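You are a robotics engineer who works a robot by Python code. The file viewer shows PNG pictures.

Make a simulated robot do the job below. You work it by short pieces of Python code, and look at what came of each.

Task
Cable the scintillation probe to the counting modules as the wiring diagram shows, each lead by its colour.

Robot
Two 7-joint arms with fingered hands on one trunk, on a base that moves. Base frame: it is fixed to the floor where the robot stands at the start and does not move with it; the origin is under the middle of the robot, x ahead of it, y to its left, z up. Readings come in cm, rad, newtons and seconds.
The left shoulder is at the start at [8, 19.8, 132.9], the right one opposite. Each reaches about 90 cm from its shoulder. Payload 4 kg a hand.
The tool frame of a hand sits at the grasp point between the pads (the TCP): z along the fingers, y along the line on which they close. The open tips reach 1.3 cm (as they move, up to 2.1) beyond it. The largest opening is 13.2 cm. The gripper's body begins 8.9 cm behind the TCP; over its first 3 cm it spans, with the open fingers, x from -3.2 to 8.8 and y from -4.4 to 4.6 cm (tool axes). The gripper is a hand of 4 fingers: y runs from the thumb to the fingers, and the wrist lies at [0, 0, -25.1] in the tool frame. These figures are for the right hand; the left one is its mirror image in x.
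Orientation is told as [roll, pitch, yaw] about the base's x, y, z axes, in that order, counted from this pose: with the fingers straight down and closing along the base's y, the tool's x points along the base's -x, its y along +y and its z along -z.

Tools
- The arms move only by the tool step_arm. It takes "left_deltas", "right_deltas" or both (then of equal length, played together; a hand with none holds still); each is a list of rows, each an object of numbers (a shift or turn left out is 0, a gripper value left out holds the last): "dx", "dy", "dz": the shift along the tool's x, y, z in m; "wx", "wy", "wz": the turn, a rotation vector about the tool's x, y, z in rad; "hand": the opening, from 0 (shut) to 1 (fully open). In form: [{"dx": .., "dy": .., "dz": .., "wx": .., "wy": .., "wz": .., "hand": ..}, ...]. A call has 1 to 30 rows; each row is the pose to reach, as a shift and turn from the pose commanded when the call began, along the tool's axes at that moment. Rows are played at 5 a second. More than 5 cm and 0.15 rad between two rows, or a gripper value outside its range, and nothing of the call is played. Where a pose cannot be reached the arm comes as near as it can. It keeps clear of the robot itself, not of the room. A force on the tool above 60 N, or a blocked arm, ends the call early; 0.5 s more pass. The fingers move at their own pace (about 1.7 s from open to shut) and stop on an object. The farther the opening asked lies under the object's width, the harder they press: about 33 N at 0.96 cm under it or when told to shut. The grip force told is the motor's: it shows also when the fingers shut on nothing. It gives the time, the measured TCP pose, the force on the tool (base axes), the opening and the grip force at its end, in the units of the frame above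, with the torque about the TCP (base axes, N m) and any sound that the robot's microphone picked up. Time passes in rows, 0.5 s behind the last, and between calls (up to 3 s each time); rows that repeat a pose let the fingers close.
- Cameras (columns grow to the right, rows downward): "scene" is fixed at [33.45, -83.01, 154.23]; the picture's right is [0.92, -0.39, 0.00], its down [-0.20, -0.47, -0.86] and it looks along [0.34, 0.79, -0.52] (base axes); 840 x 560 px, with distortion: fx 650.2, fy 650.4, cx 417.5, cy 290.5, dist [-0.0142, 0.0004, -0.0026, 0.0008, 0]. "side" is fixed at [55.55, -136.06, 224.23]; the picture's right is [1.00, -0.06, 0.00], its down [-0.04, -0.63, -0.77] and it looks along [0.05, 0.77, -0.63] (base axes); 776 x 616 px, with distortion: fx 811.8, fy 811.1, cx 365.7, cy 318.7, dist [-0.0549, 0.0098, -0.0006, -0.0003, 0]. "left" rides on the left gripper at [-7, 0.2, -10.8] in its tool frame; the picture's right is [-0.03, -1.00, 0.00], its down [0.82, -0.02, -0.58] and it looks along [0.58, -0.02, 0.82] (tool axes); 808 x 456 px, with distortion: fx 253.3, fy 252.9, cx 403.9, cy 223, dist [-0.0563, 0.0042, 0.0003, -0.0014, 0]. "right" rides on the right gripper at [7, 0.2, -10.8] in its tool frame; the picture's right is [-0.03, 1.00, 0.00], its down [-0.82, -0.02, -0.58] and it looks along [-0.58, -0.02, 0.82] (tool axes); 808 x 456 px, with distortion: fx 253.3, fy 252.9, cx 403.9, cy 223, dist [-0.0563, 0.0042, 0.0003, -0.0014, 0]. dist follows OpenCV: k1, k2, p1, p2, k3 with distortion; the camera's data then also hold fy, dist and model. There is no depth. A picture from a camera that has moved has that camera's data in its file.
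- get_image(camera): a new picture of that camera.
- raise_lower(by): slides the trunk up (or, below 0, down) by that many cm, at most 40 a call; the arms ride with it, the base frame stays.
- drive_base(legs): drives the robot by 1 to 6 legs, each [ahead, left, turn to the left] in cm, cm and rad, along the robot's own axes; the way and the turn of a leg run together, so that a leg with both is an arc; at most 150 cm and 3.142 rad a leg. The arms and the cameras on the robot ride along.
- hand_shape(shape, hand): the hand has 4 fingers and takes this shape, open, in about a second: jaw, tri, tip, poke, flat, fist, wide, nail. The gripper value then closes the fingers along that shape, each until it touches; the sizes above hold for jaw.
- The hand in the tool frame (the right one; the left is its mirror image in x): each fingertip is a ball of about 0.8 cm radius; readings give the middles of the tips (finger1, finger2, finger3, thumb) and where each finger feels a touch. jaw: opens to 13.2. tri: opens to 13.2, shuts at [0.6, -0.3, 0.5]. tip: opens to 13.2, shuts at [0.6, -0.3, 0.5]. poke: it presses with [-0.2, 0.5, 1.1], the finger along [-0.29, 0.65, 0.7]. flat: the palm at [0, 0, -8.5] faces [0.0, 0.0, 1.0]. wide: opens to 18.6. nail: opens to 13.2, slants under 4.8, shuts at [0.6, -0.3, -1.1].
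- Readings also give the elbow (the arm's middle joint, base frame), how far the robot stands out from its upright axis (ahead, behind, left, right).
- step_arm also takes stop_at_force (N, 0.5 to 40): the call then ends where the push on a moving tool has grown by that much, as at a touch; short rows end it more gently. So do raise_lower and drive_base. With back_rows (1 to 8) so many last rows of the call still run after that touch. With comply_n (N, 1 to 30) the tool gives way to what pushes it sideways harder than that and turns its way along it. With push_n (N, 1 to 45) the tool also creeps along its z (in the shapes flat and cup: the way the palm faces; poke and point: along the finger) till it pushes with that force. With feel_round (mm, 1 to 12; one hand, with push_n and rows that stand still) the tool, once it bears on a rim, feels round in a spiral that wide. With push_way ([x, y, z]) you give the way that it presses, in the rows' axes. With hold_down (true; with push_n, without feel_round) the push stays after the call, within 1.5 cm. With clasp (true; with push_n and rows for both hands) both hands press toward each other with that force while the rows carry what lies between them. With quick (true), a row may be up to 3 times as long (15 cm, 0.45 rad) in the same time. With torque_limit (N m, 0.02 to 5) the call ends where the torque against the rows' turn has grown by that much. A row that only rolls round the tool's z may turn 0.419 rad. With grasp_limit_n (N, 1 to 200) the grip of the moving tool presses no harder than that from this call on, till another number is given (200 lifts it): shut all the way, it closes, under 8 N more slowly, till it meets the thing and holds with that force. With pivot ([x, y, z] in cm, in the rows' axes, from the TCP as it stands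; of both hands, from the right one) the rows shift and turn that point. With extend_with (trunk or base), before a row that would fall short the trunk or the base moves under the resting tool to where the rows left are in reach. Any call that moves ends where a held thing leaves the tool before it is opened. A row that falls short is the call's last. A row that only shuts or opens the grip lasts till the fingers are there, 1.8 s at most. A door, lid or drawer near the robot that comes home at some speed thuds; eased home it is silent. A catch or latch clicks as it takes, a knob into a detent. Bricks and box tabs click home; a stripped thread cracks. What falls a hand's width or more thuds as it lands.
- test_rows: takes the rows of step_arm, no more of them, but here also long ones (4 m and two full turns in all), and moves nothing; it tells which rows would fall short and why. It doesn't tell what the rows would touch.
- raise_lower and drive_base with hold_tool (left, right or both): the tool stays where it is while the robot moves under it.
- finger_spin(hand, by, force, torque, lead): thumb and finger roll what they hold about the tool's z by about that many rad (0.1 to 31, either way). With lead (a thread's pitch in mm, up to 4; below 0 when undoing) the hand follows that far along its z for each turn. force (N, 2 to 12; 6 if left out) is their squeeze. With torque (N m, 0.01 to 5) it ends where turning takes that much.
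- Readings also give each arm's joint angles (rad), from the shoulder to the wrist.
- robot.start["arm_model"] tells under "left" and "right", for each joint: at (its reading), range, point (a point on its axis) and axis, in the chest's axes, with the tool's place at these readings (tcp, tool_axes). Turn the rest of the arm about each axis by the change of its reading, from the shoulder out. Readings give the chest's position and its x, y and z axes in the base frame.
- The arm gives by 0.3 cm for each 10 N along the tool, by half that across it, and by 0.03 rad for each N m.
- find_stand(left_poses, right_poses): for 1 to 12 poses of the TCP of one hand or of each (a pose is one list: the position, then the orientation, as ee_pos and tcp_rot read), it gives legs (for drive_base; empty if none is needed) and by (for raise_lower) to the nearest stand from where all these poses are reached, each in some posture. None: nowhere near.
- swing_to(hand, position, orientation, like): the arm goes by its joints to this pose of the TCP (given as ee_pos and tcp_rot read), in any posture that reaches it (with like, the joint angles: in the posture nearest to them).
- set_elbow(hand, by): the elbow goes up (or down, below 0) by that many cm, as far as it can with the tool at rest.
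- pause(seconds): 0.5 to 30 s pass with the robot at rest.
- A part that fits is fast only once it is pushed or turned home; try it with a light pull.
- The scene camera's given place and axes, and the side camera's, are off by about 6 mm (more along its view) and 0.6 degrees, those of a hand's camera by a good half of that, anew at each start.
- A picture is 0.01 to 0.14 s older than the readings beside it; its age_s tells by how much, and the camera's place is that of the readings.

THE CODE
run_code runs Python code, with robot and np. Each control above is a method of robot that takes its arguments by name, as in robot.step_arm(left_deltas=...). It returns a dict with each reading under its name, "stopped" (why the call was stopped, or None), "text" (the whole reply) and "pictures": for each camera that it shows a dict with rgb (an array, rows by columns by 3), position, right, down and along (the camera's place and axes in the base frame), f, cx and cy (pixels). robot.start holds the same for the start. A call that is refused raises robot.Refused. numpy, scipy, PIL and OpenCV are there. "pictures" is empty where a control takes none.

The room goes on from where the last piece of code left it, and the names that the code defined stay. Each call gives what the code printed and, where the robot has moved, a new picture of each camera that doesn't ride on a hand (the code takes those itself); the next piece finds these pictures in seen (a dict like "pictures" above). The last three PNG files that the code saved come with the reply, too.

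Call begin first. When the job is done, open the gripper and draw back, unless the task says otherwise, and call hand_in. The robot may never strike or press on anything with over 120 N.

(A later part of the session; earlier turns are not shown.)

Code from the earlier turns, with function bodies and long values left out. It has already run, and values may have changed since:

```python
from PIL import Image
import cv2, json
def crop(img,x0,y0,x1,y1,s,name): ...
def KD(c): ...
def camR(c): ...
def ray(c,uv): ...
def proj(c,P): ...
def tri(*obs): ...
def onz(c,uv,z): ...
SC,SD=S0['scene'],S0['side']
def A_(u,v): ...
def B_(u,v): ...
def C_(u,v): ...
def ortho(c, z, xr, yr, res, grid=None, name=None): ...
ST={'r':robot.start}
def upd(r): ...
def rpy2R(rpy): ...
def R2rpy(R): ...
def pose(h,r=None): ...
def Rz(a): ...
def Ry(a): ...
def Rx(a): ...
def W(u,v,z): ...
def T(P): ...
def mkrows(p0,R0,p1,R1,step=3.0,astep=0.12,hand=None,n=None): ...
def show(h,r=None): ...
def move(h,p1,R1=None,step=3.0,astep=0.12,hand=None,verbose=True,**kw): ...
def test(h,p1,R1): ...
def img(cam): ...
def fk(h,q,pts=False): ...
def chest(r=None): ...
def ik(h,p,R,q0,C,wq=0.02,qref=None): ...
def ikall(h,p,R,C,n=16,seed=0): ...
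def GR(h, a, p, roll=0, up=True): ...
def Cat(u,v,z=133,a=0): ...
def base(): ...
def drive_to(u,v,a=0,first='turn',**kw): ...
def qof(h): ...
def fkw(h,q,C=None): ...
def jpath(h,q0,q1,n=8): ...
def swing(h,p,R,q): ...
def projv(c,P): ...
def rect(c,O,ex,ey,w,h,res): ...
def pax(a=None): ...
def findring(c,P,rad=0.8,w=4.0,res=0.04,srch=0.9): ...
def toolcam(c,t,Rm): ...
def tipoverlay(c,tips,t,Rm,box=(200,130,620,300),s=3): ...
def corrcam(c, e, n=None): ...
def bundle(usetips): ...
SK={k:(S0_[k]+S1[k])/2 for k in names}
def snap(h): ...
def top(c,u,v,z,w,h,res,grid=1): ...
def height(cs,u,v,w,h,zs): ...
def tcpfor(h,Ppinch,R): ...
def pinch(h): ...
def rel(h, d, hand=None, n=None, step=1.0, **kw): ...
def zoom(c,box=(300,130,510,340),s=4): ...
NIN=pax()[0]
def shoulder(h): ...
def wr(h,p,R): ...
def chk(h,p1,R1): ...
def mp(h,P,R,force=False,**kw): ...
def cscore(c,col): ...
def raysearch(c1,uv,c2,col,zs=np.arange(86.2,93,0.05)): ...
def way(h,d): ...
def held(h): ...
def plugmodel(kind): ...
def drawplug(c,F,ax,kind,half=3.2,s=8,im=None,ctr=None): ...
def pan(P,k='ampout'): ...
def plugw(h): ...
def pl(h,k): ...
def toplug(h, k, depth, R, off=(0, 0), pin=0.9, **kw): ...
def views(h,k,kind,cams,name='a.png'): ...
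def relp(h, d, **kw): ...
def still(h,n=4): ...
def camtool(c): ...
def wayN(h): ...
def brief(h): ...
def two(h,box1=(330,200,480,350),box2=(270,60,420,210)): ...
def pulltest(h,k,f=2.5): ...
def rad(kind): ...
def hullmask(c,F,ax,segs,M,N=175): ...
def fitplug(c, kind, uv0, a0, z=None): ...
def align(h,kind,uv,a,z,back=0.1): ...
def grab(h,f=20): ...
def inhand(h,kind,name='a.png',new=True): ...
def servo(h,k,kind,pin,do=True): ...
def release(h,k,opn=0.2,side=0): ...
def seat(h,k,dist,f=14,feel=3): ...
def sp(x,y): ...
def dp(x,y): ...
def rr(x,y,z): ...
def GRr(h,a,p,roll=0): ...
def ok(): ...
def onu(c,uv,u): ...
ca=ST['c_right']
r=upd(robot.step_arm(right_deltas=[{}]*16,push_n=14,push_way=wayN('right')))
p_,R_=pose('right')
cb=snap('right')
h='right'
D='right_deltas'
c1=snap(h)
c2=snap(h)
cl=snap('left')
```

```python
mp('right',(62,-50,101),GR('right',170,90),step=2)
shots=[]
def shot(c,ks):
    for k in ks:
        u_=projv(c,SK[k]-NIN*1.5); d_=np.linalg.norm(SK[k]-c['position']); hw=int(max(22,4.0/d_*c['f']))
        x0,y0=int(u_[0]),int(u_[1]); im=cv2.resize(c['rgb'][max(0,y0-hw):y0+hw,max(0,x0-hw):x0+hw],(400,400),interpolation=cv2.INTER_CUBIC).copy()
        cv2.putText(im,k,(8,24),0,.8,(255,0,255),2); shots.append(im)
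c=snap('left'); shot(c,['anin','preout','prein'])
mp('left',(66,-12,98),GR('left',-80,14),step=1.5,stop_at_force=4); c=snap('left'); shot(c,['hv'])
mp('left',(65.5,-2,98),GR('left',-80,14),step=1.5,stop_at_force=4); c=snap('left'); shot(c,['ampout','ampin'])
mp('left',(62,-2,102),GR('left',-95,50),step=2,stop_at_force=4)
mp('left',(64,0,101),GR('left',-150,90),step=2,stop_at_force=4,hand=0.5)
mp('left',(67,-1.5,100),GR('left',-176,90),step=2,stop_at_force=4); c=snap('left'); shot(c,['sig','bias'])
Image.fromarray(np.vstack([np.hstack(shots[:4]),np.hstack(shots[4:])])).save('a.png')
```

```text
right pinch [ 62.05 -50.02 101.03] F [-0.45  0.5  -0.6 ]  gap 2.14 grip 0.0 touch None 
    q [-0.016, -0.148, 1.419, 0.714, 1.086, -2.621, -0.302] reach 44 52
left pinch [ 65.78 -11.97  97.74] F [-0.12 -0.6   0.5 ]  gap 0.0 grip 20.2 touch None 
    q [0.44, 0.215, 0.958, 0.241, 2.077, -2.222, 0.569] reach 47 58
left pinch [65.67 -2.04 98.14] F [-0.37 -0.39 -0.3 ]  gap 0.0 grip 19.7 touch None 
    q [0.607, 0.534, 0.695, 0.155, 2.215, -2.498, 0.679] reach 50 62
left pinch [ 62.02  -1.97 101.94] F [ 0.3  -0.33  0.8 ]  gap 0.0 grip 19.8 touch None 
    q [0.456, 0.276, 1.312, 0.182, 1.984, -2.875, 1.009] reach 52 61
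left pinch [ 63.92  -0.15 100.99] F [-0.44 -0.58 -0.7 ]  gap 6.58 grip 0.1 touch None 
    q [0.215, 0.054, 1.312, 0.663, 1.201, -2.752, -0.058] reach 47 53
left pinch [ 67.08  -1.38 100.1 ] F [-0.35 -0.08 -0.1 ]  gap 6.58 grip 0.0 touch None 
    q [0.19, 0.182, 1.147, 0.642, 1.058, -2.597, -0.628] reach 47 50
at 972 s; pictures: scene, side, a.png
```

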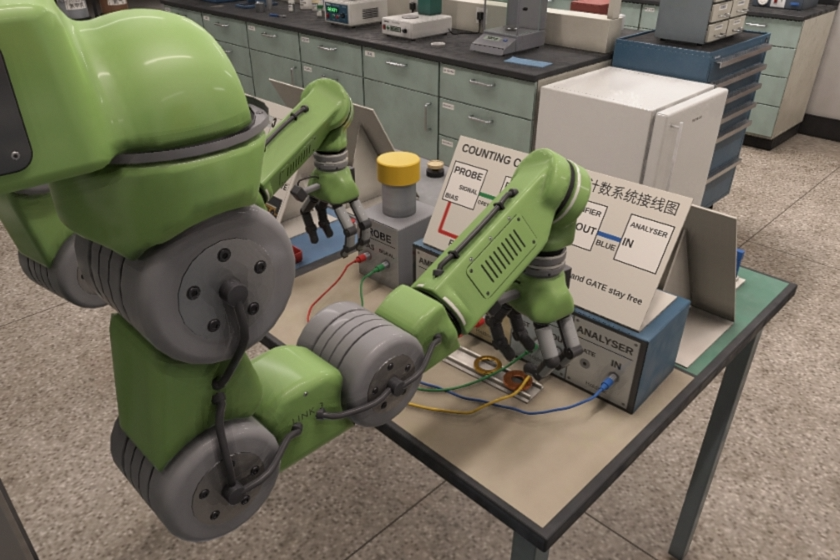

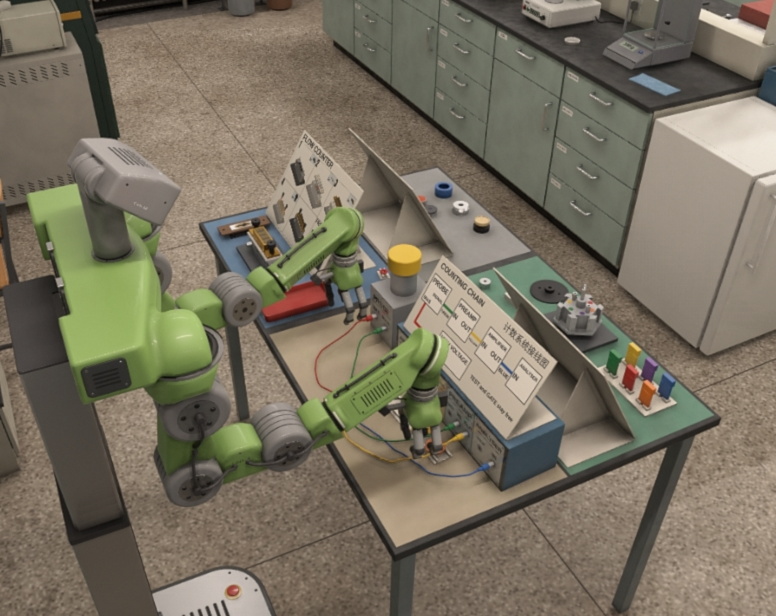

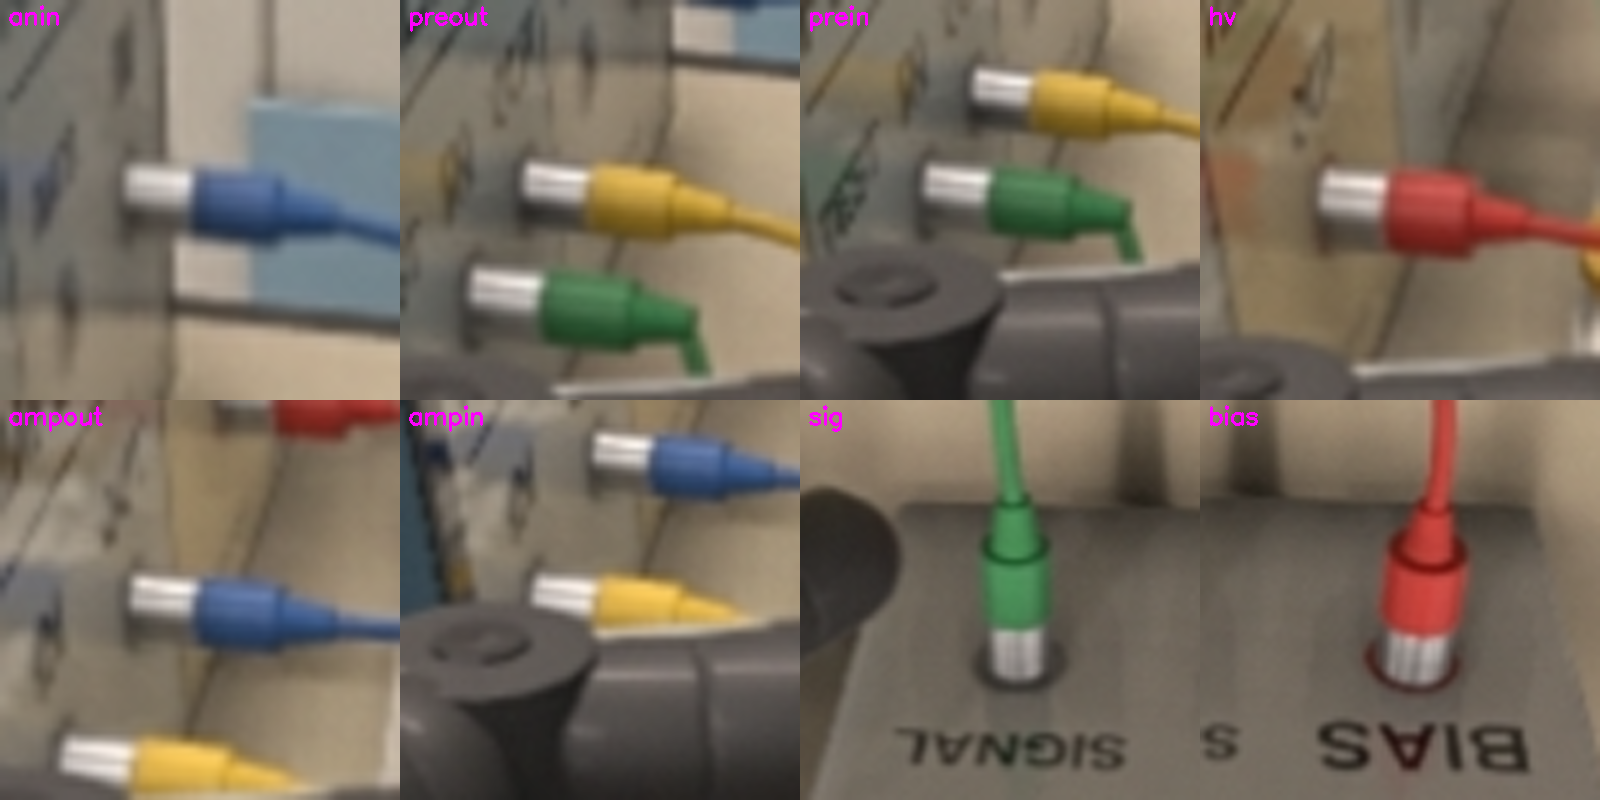

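```python
mp('left',(61,-6,101),GR('left',-170,90),step=2)
upd(robot.raise_lower(by=10))
upd(robot.step_arm(left_deltas=[{'hand':1.0}]*4,right_deltas=[{'hand':1.0}]*4)); brief('left'); brief('right')
drive_to(0,18,0); brief('left'); brief('right')
upd(robot.pause(seconds=4))
sc_=snap('scene'); sd_=snap('side')
Image.fromarray(np.vstack([zoom(SC,(280,130,720,470),2.5),zoom(sc_,(280,130,720,470),2.5)])).save('a.png')
Image.fromarray(np.hstack([zoom(SD,(190,110,730,570),1.7),zoom(sd_,(190,110,730,570),1.7)])).save('b.png')
```

```text
left pinch [ 60.98  -6.04 100.95] F [-0.33 -0.3  -0.2 ]  gap 6.58 grip 0.1 touch None 
    q [0.106, -0.216, 1.501, 0.71, 1.087, -2.627, -0.412] reach 43 51
left pinch [ 60.97  -6.09 110.43] F [-0.18 -0.47  0.8 ] mean [ 0.01 -0.14 -0.01] gap 13.12 grip 0.0 touch None 
right pinch [ 62.12 -50.02 110.51] F [ 0.17 -0.39 -0.1 ] mean [-0.02 -0.09 -0.04] gap 13.17 grip 0.1 touch None 
base [-0.18 17.99] -0.5589278162642012 None [58.3, 27.5, 32.9, 27.8]
left pinch [ 53.06  42.38 110.58] F [-0.73  0.61  0.5 ]  gap 13.12 grip 0.2 touch None 
right pinch [ 54.14  -1.64 110.4 ] F [-0.39  0.37  0.2 ]  gap 13.17 grip 0.1 touch None
at 984 s; pictures: scene, side, a.png, b.png
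```

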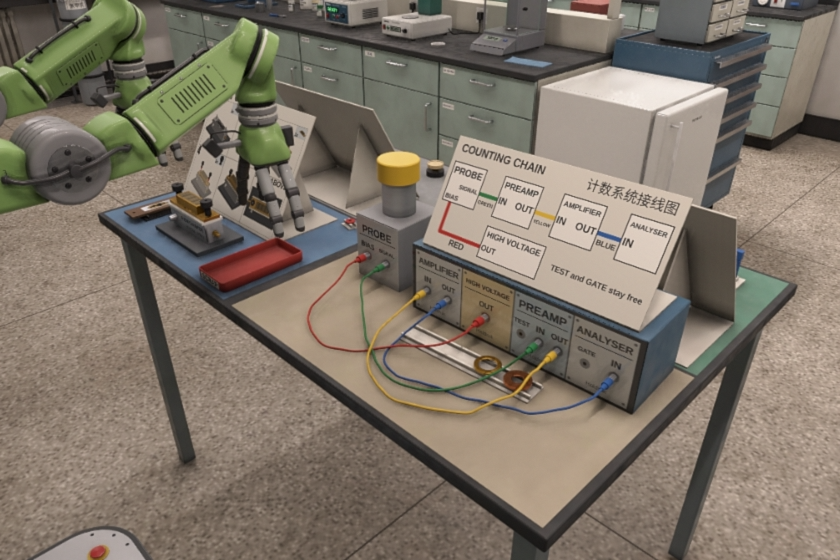

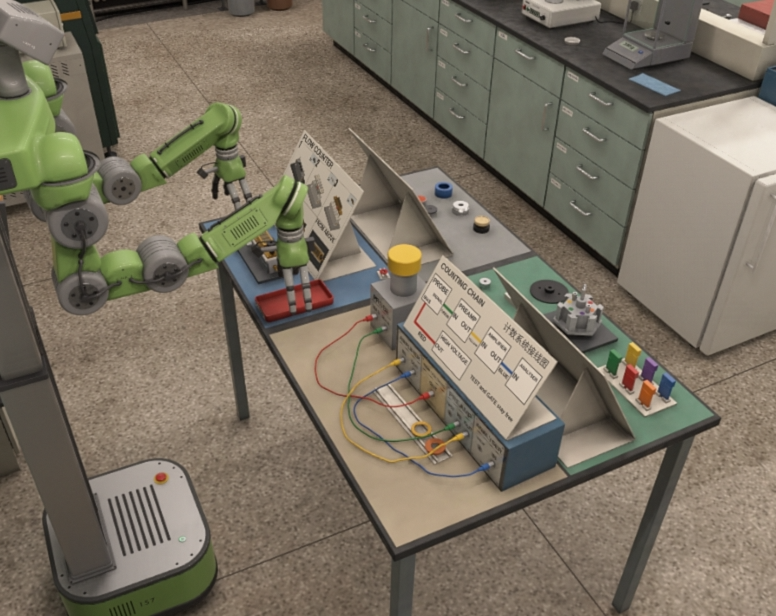

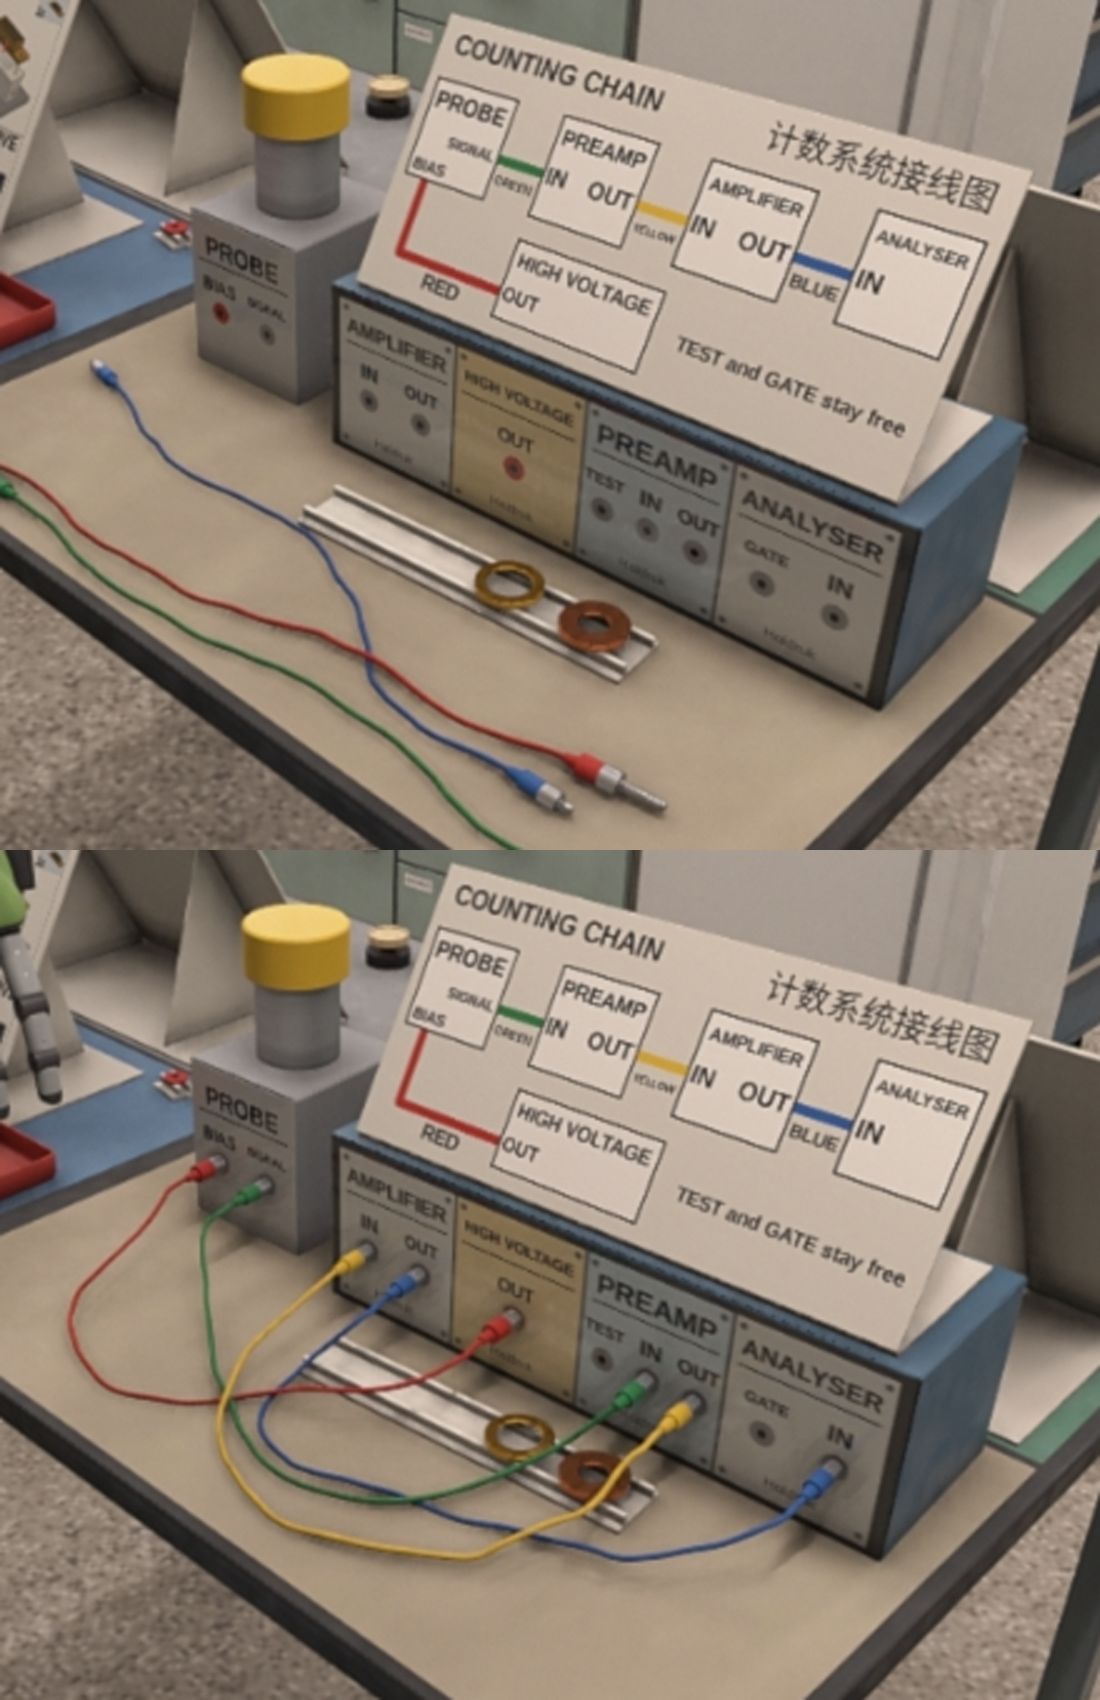

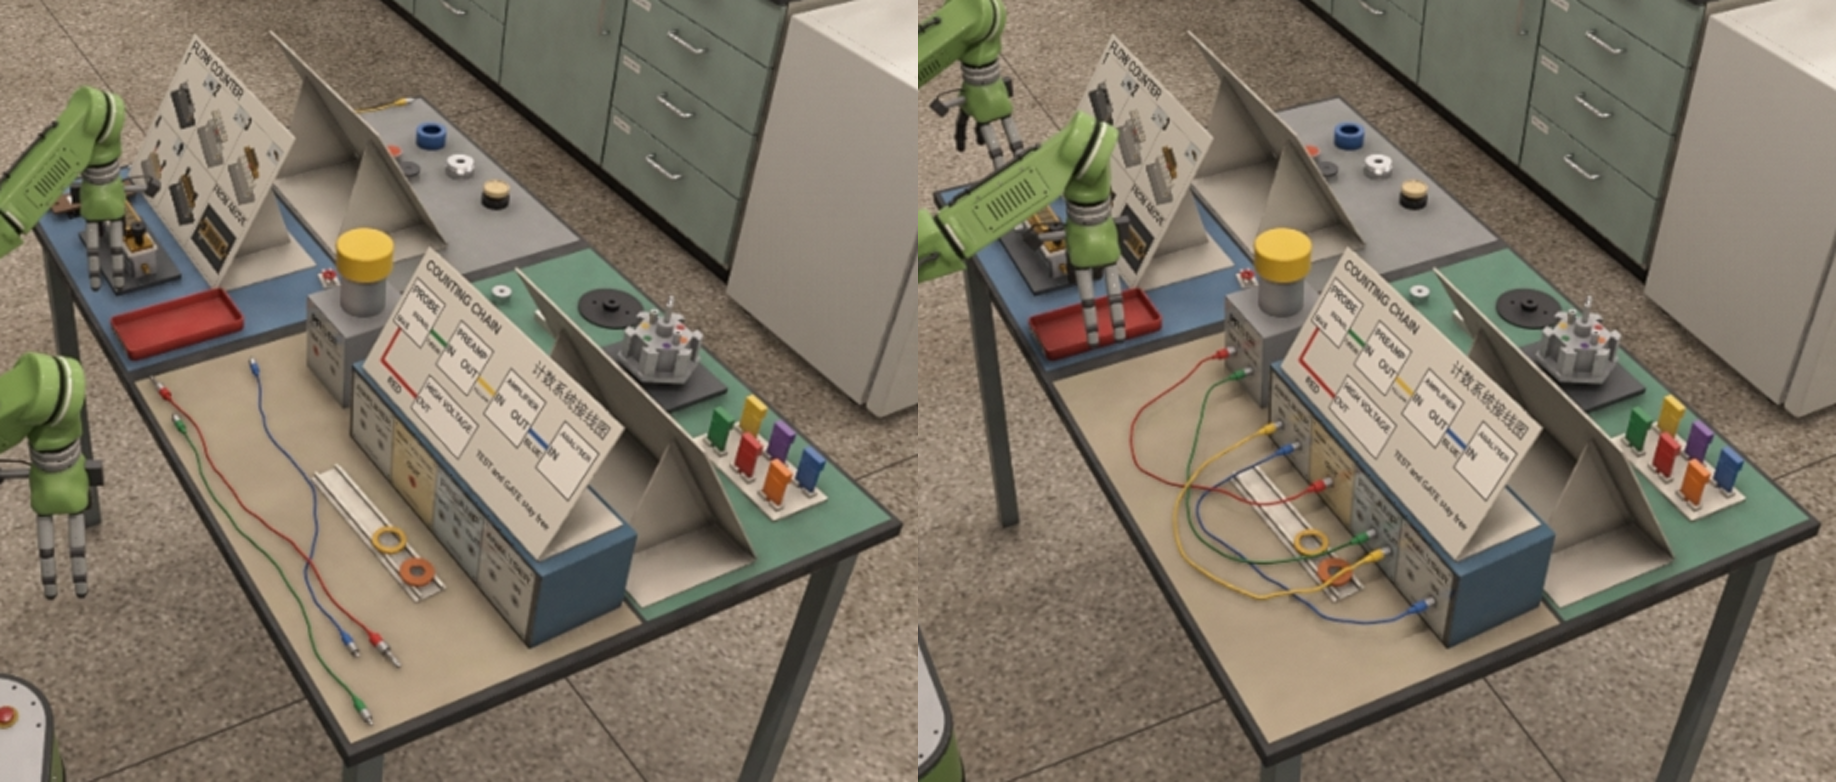

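Request:
hand_in()

```text
Handed in.
```

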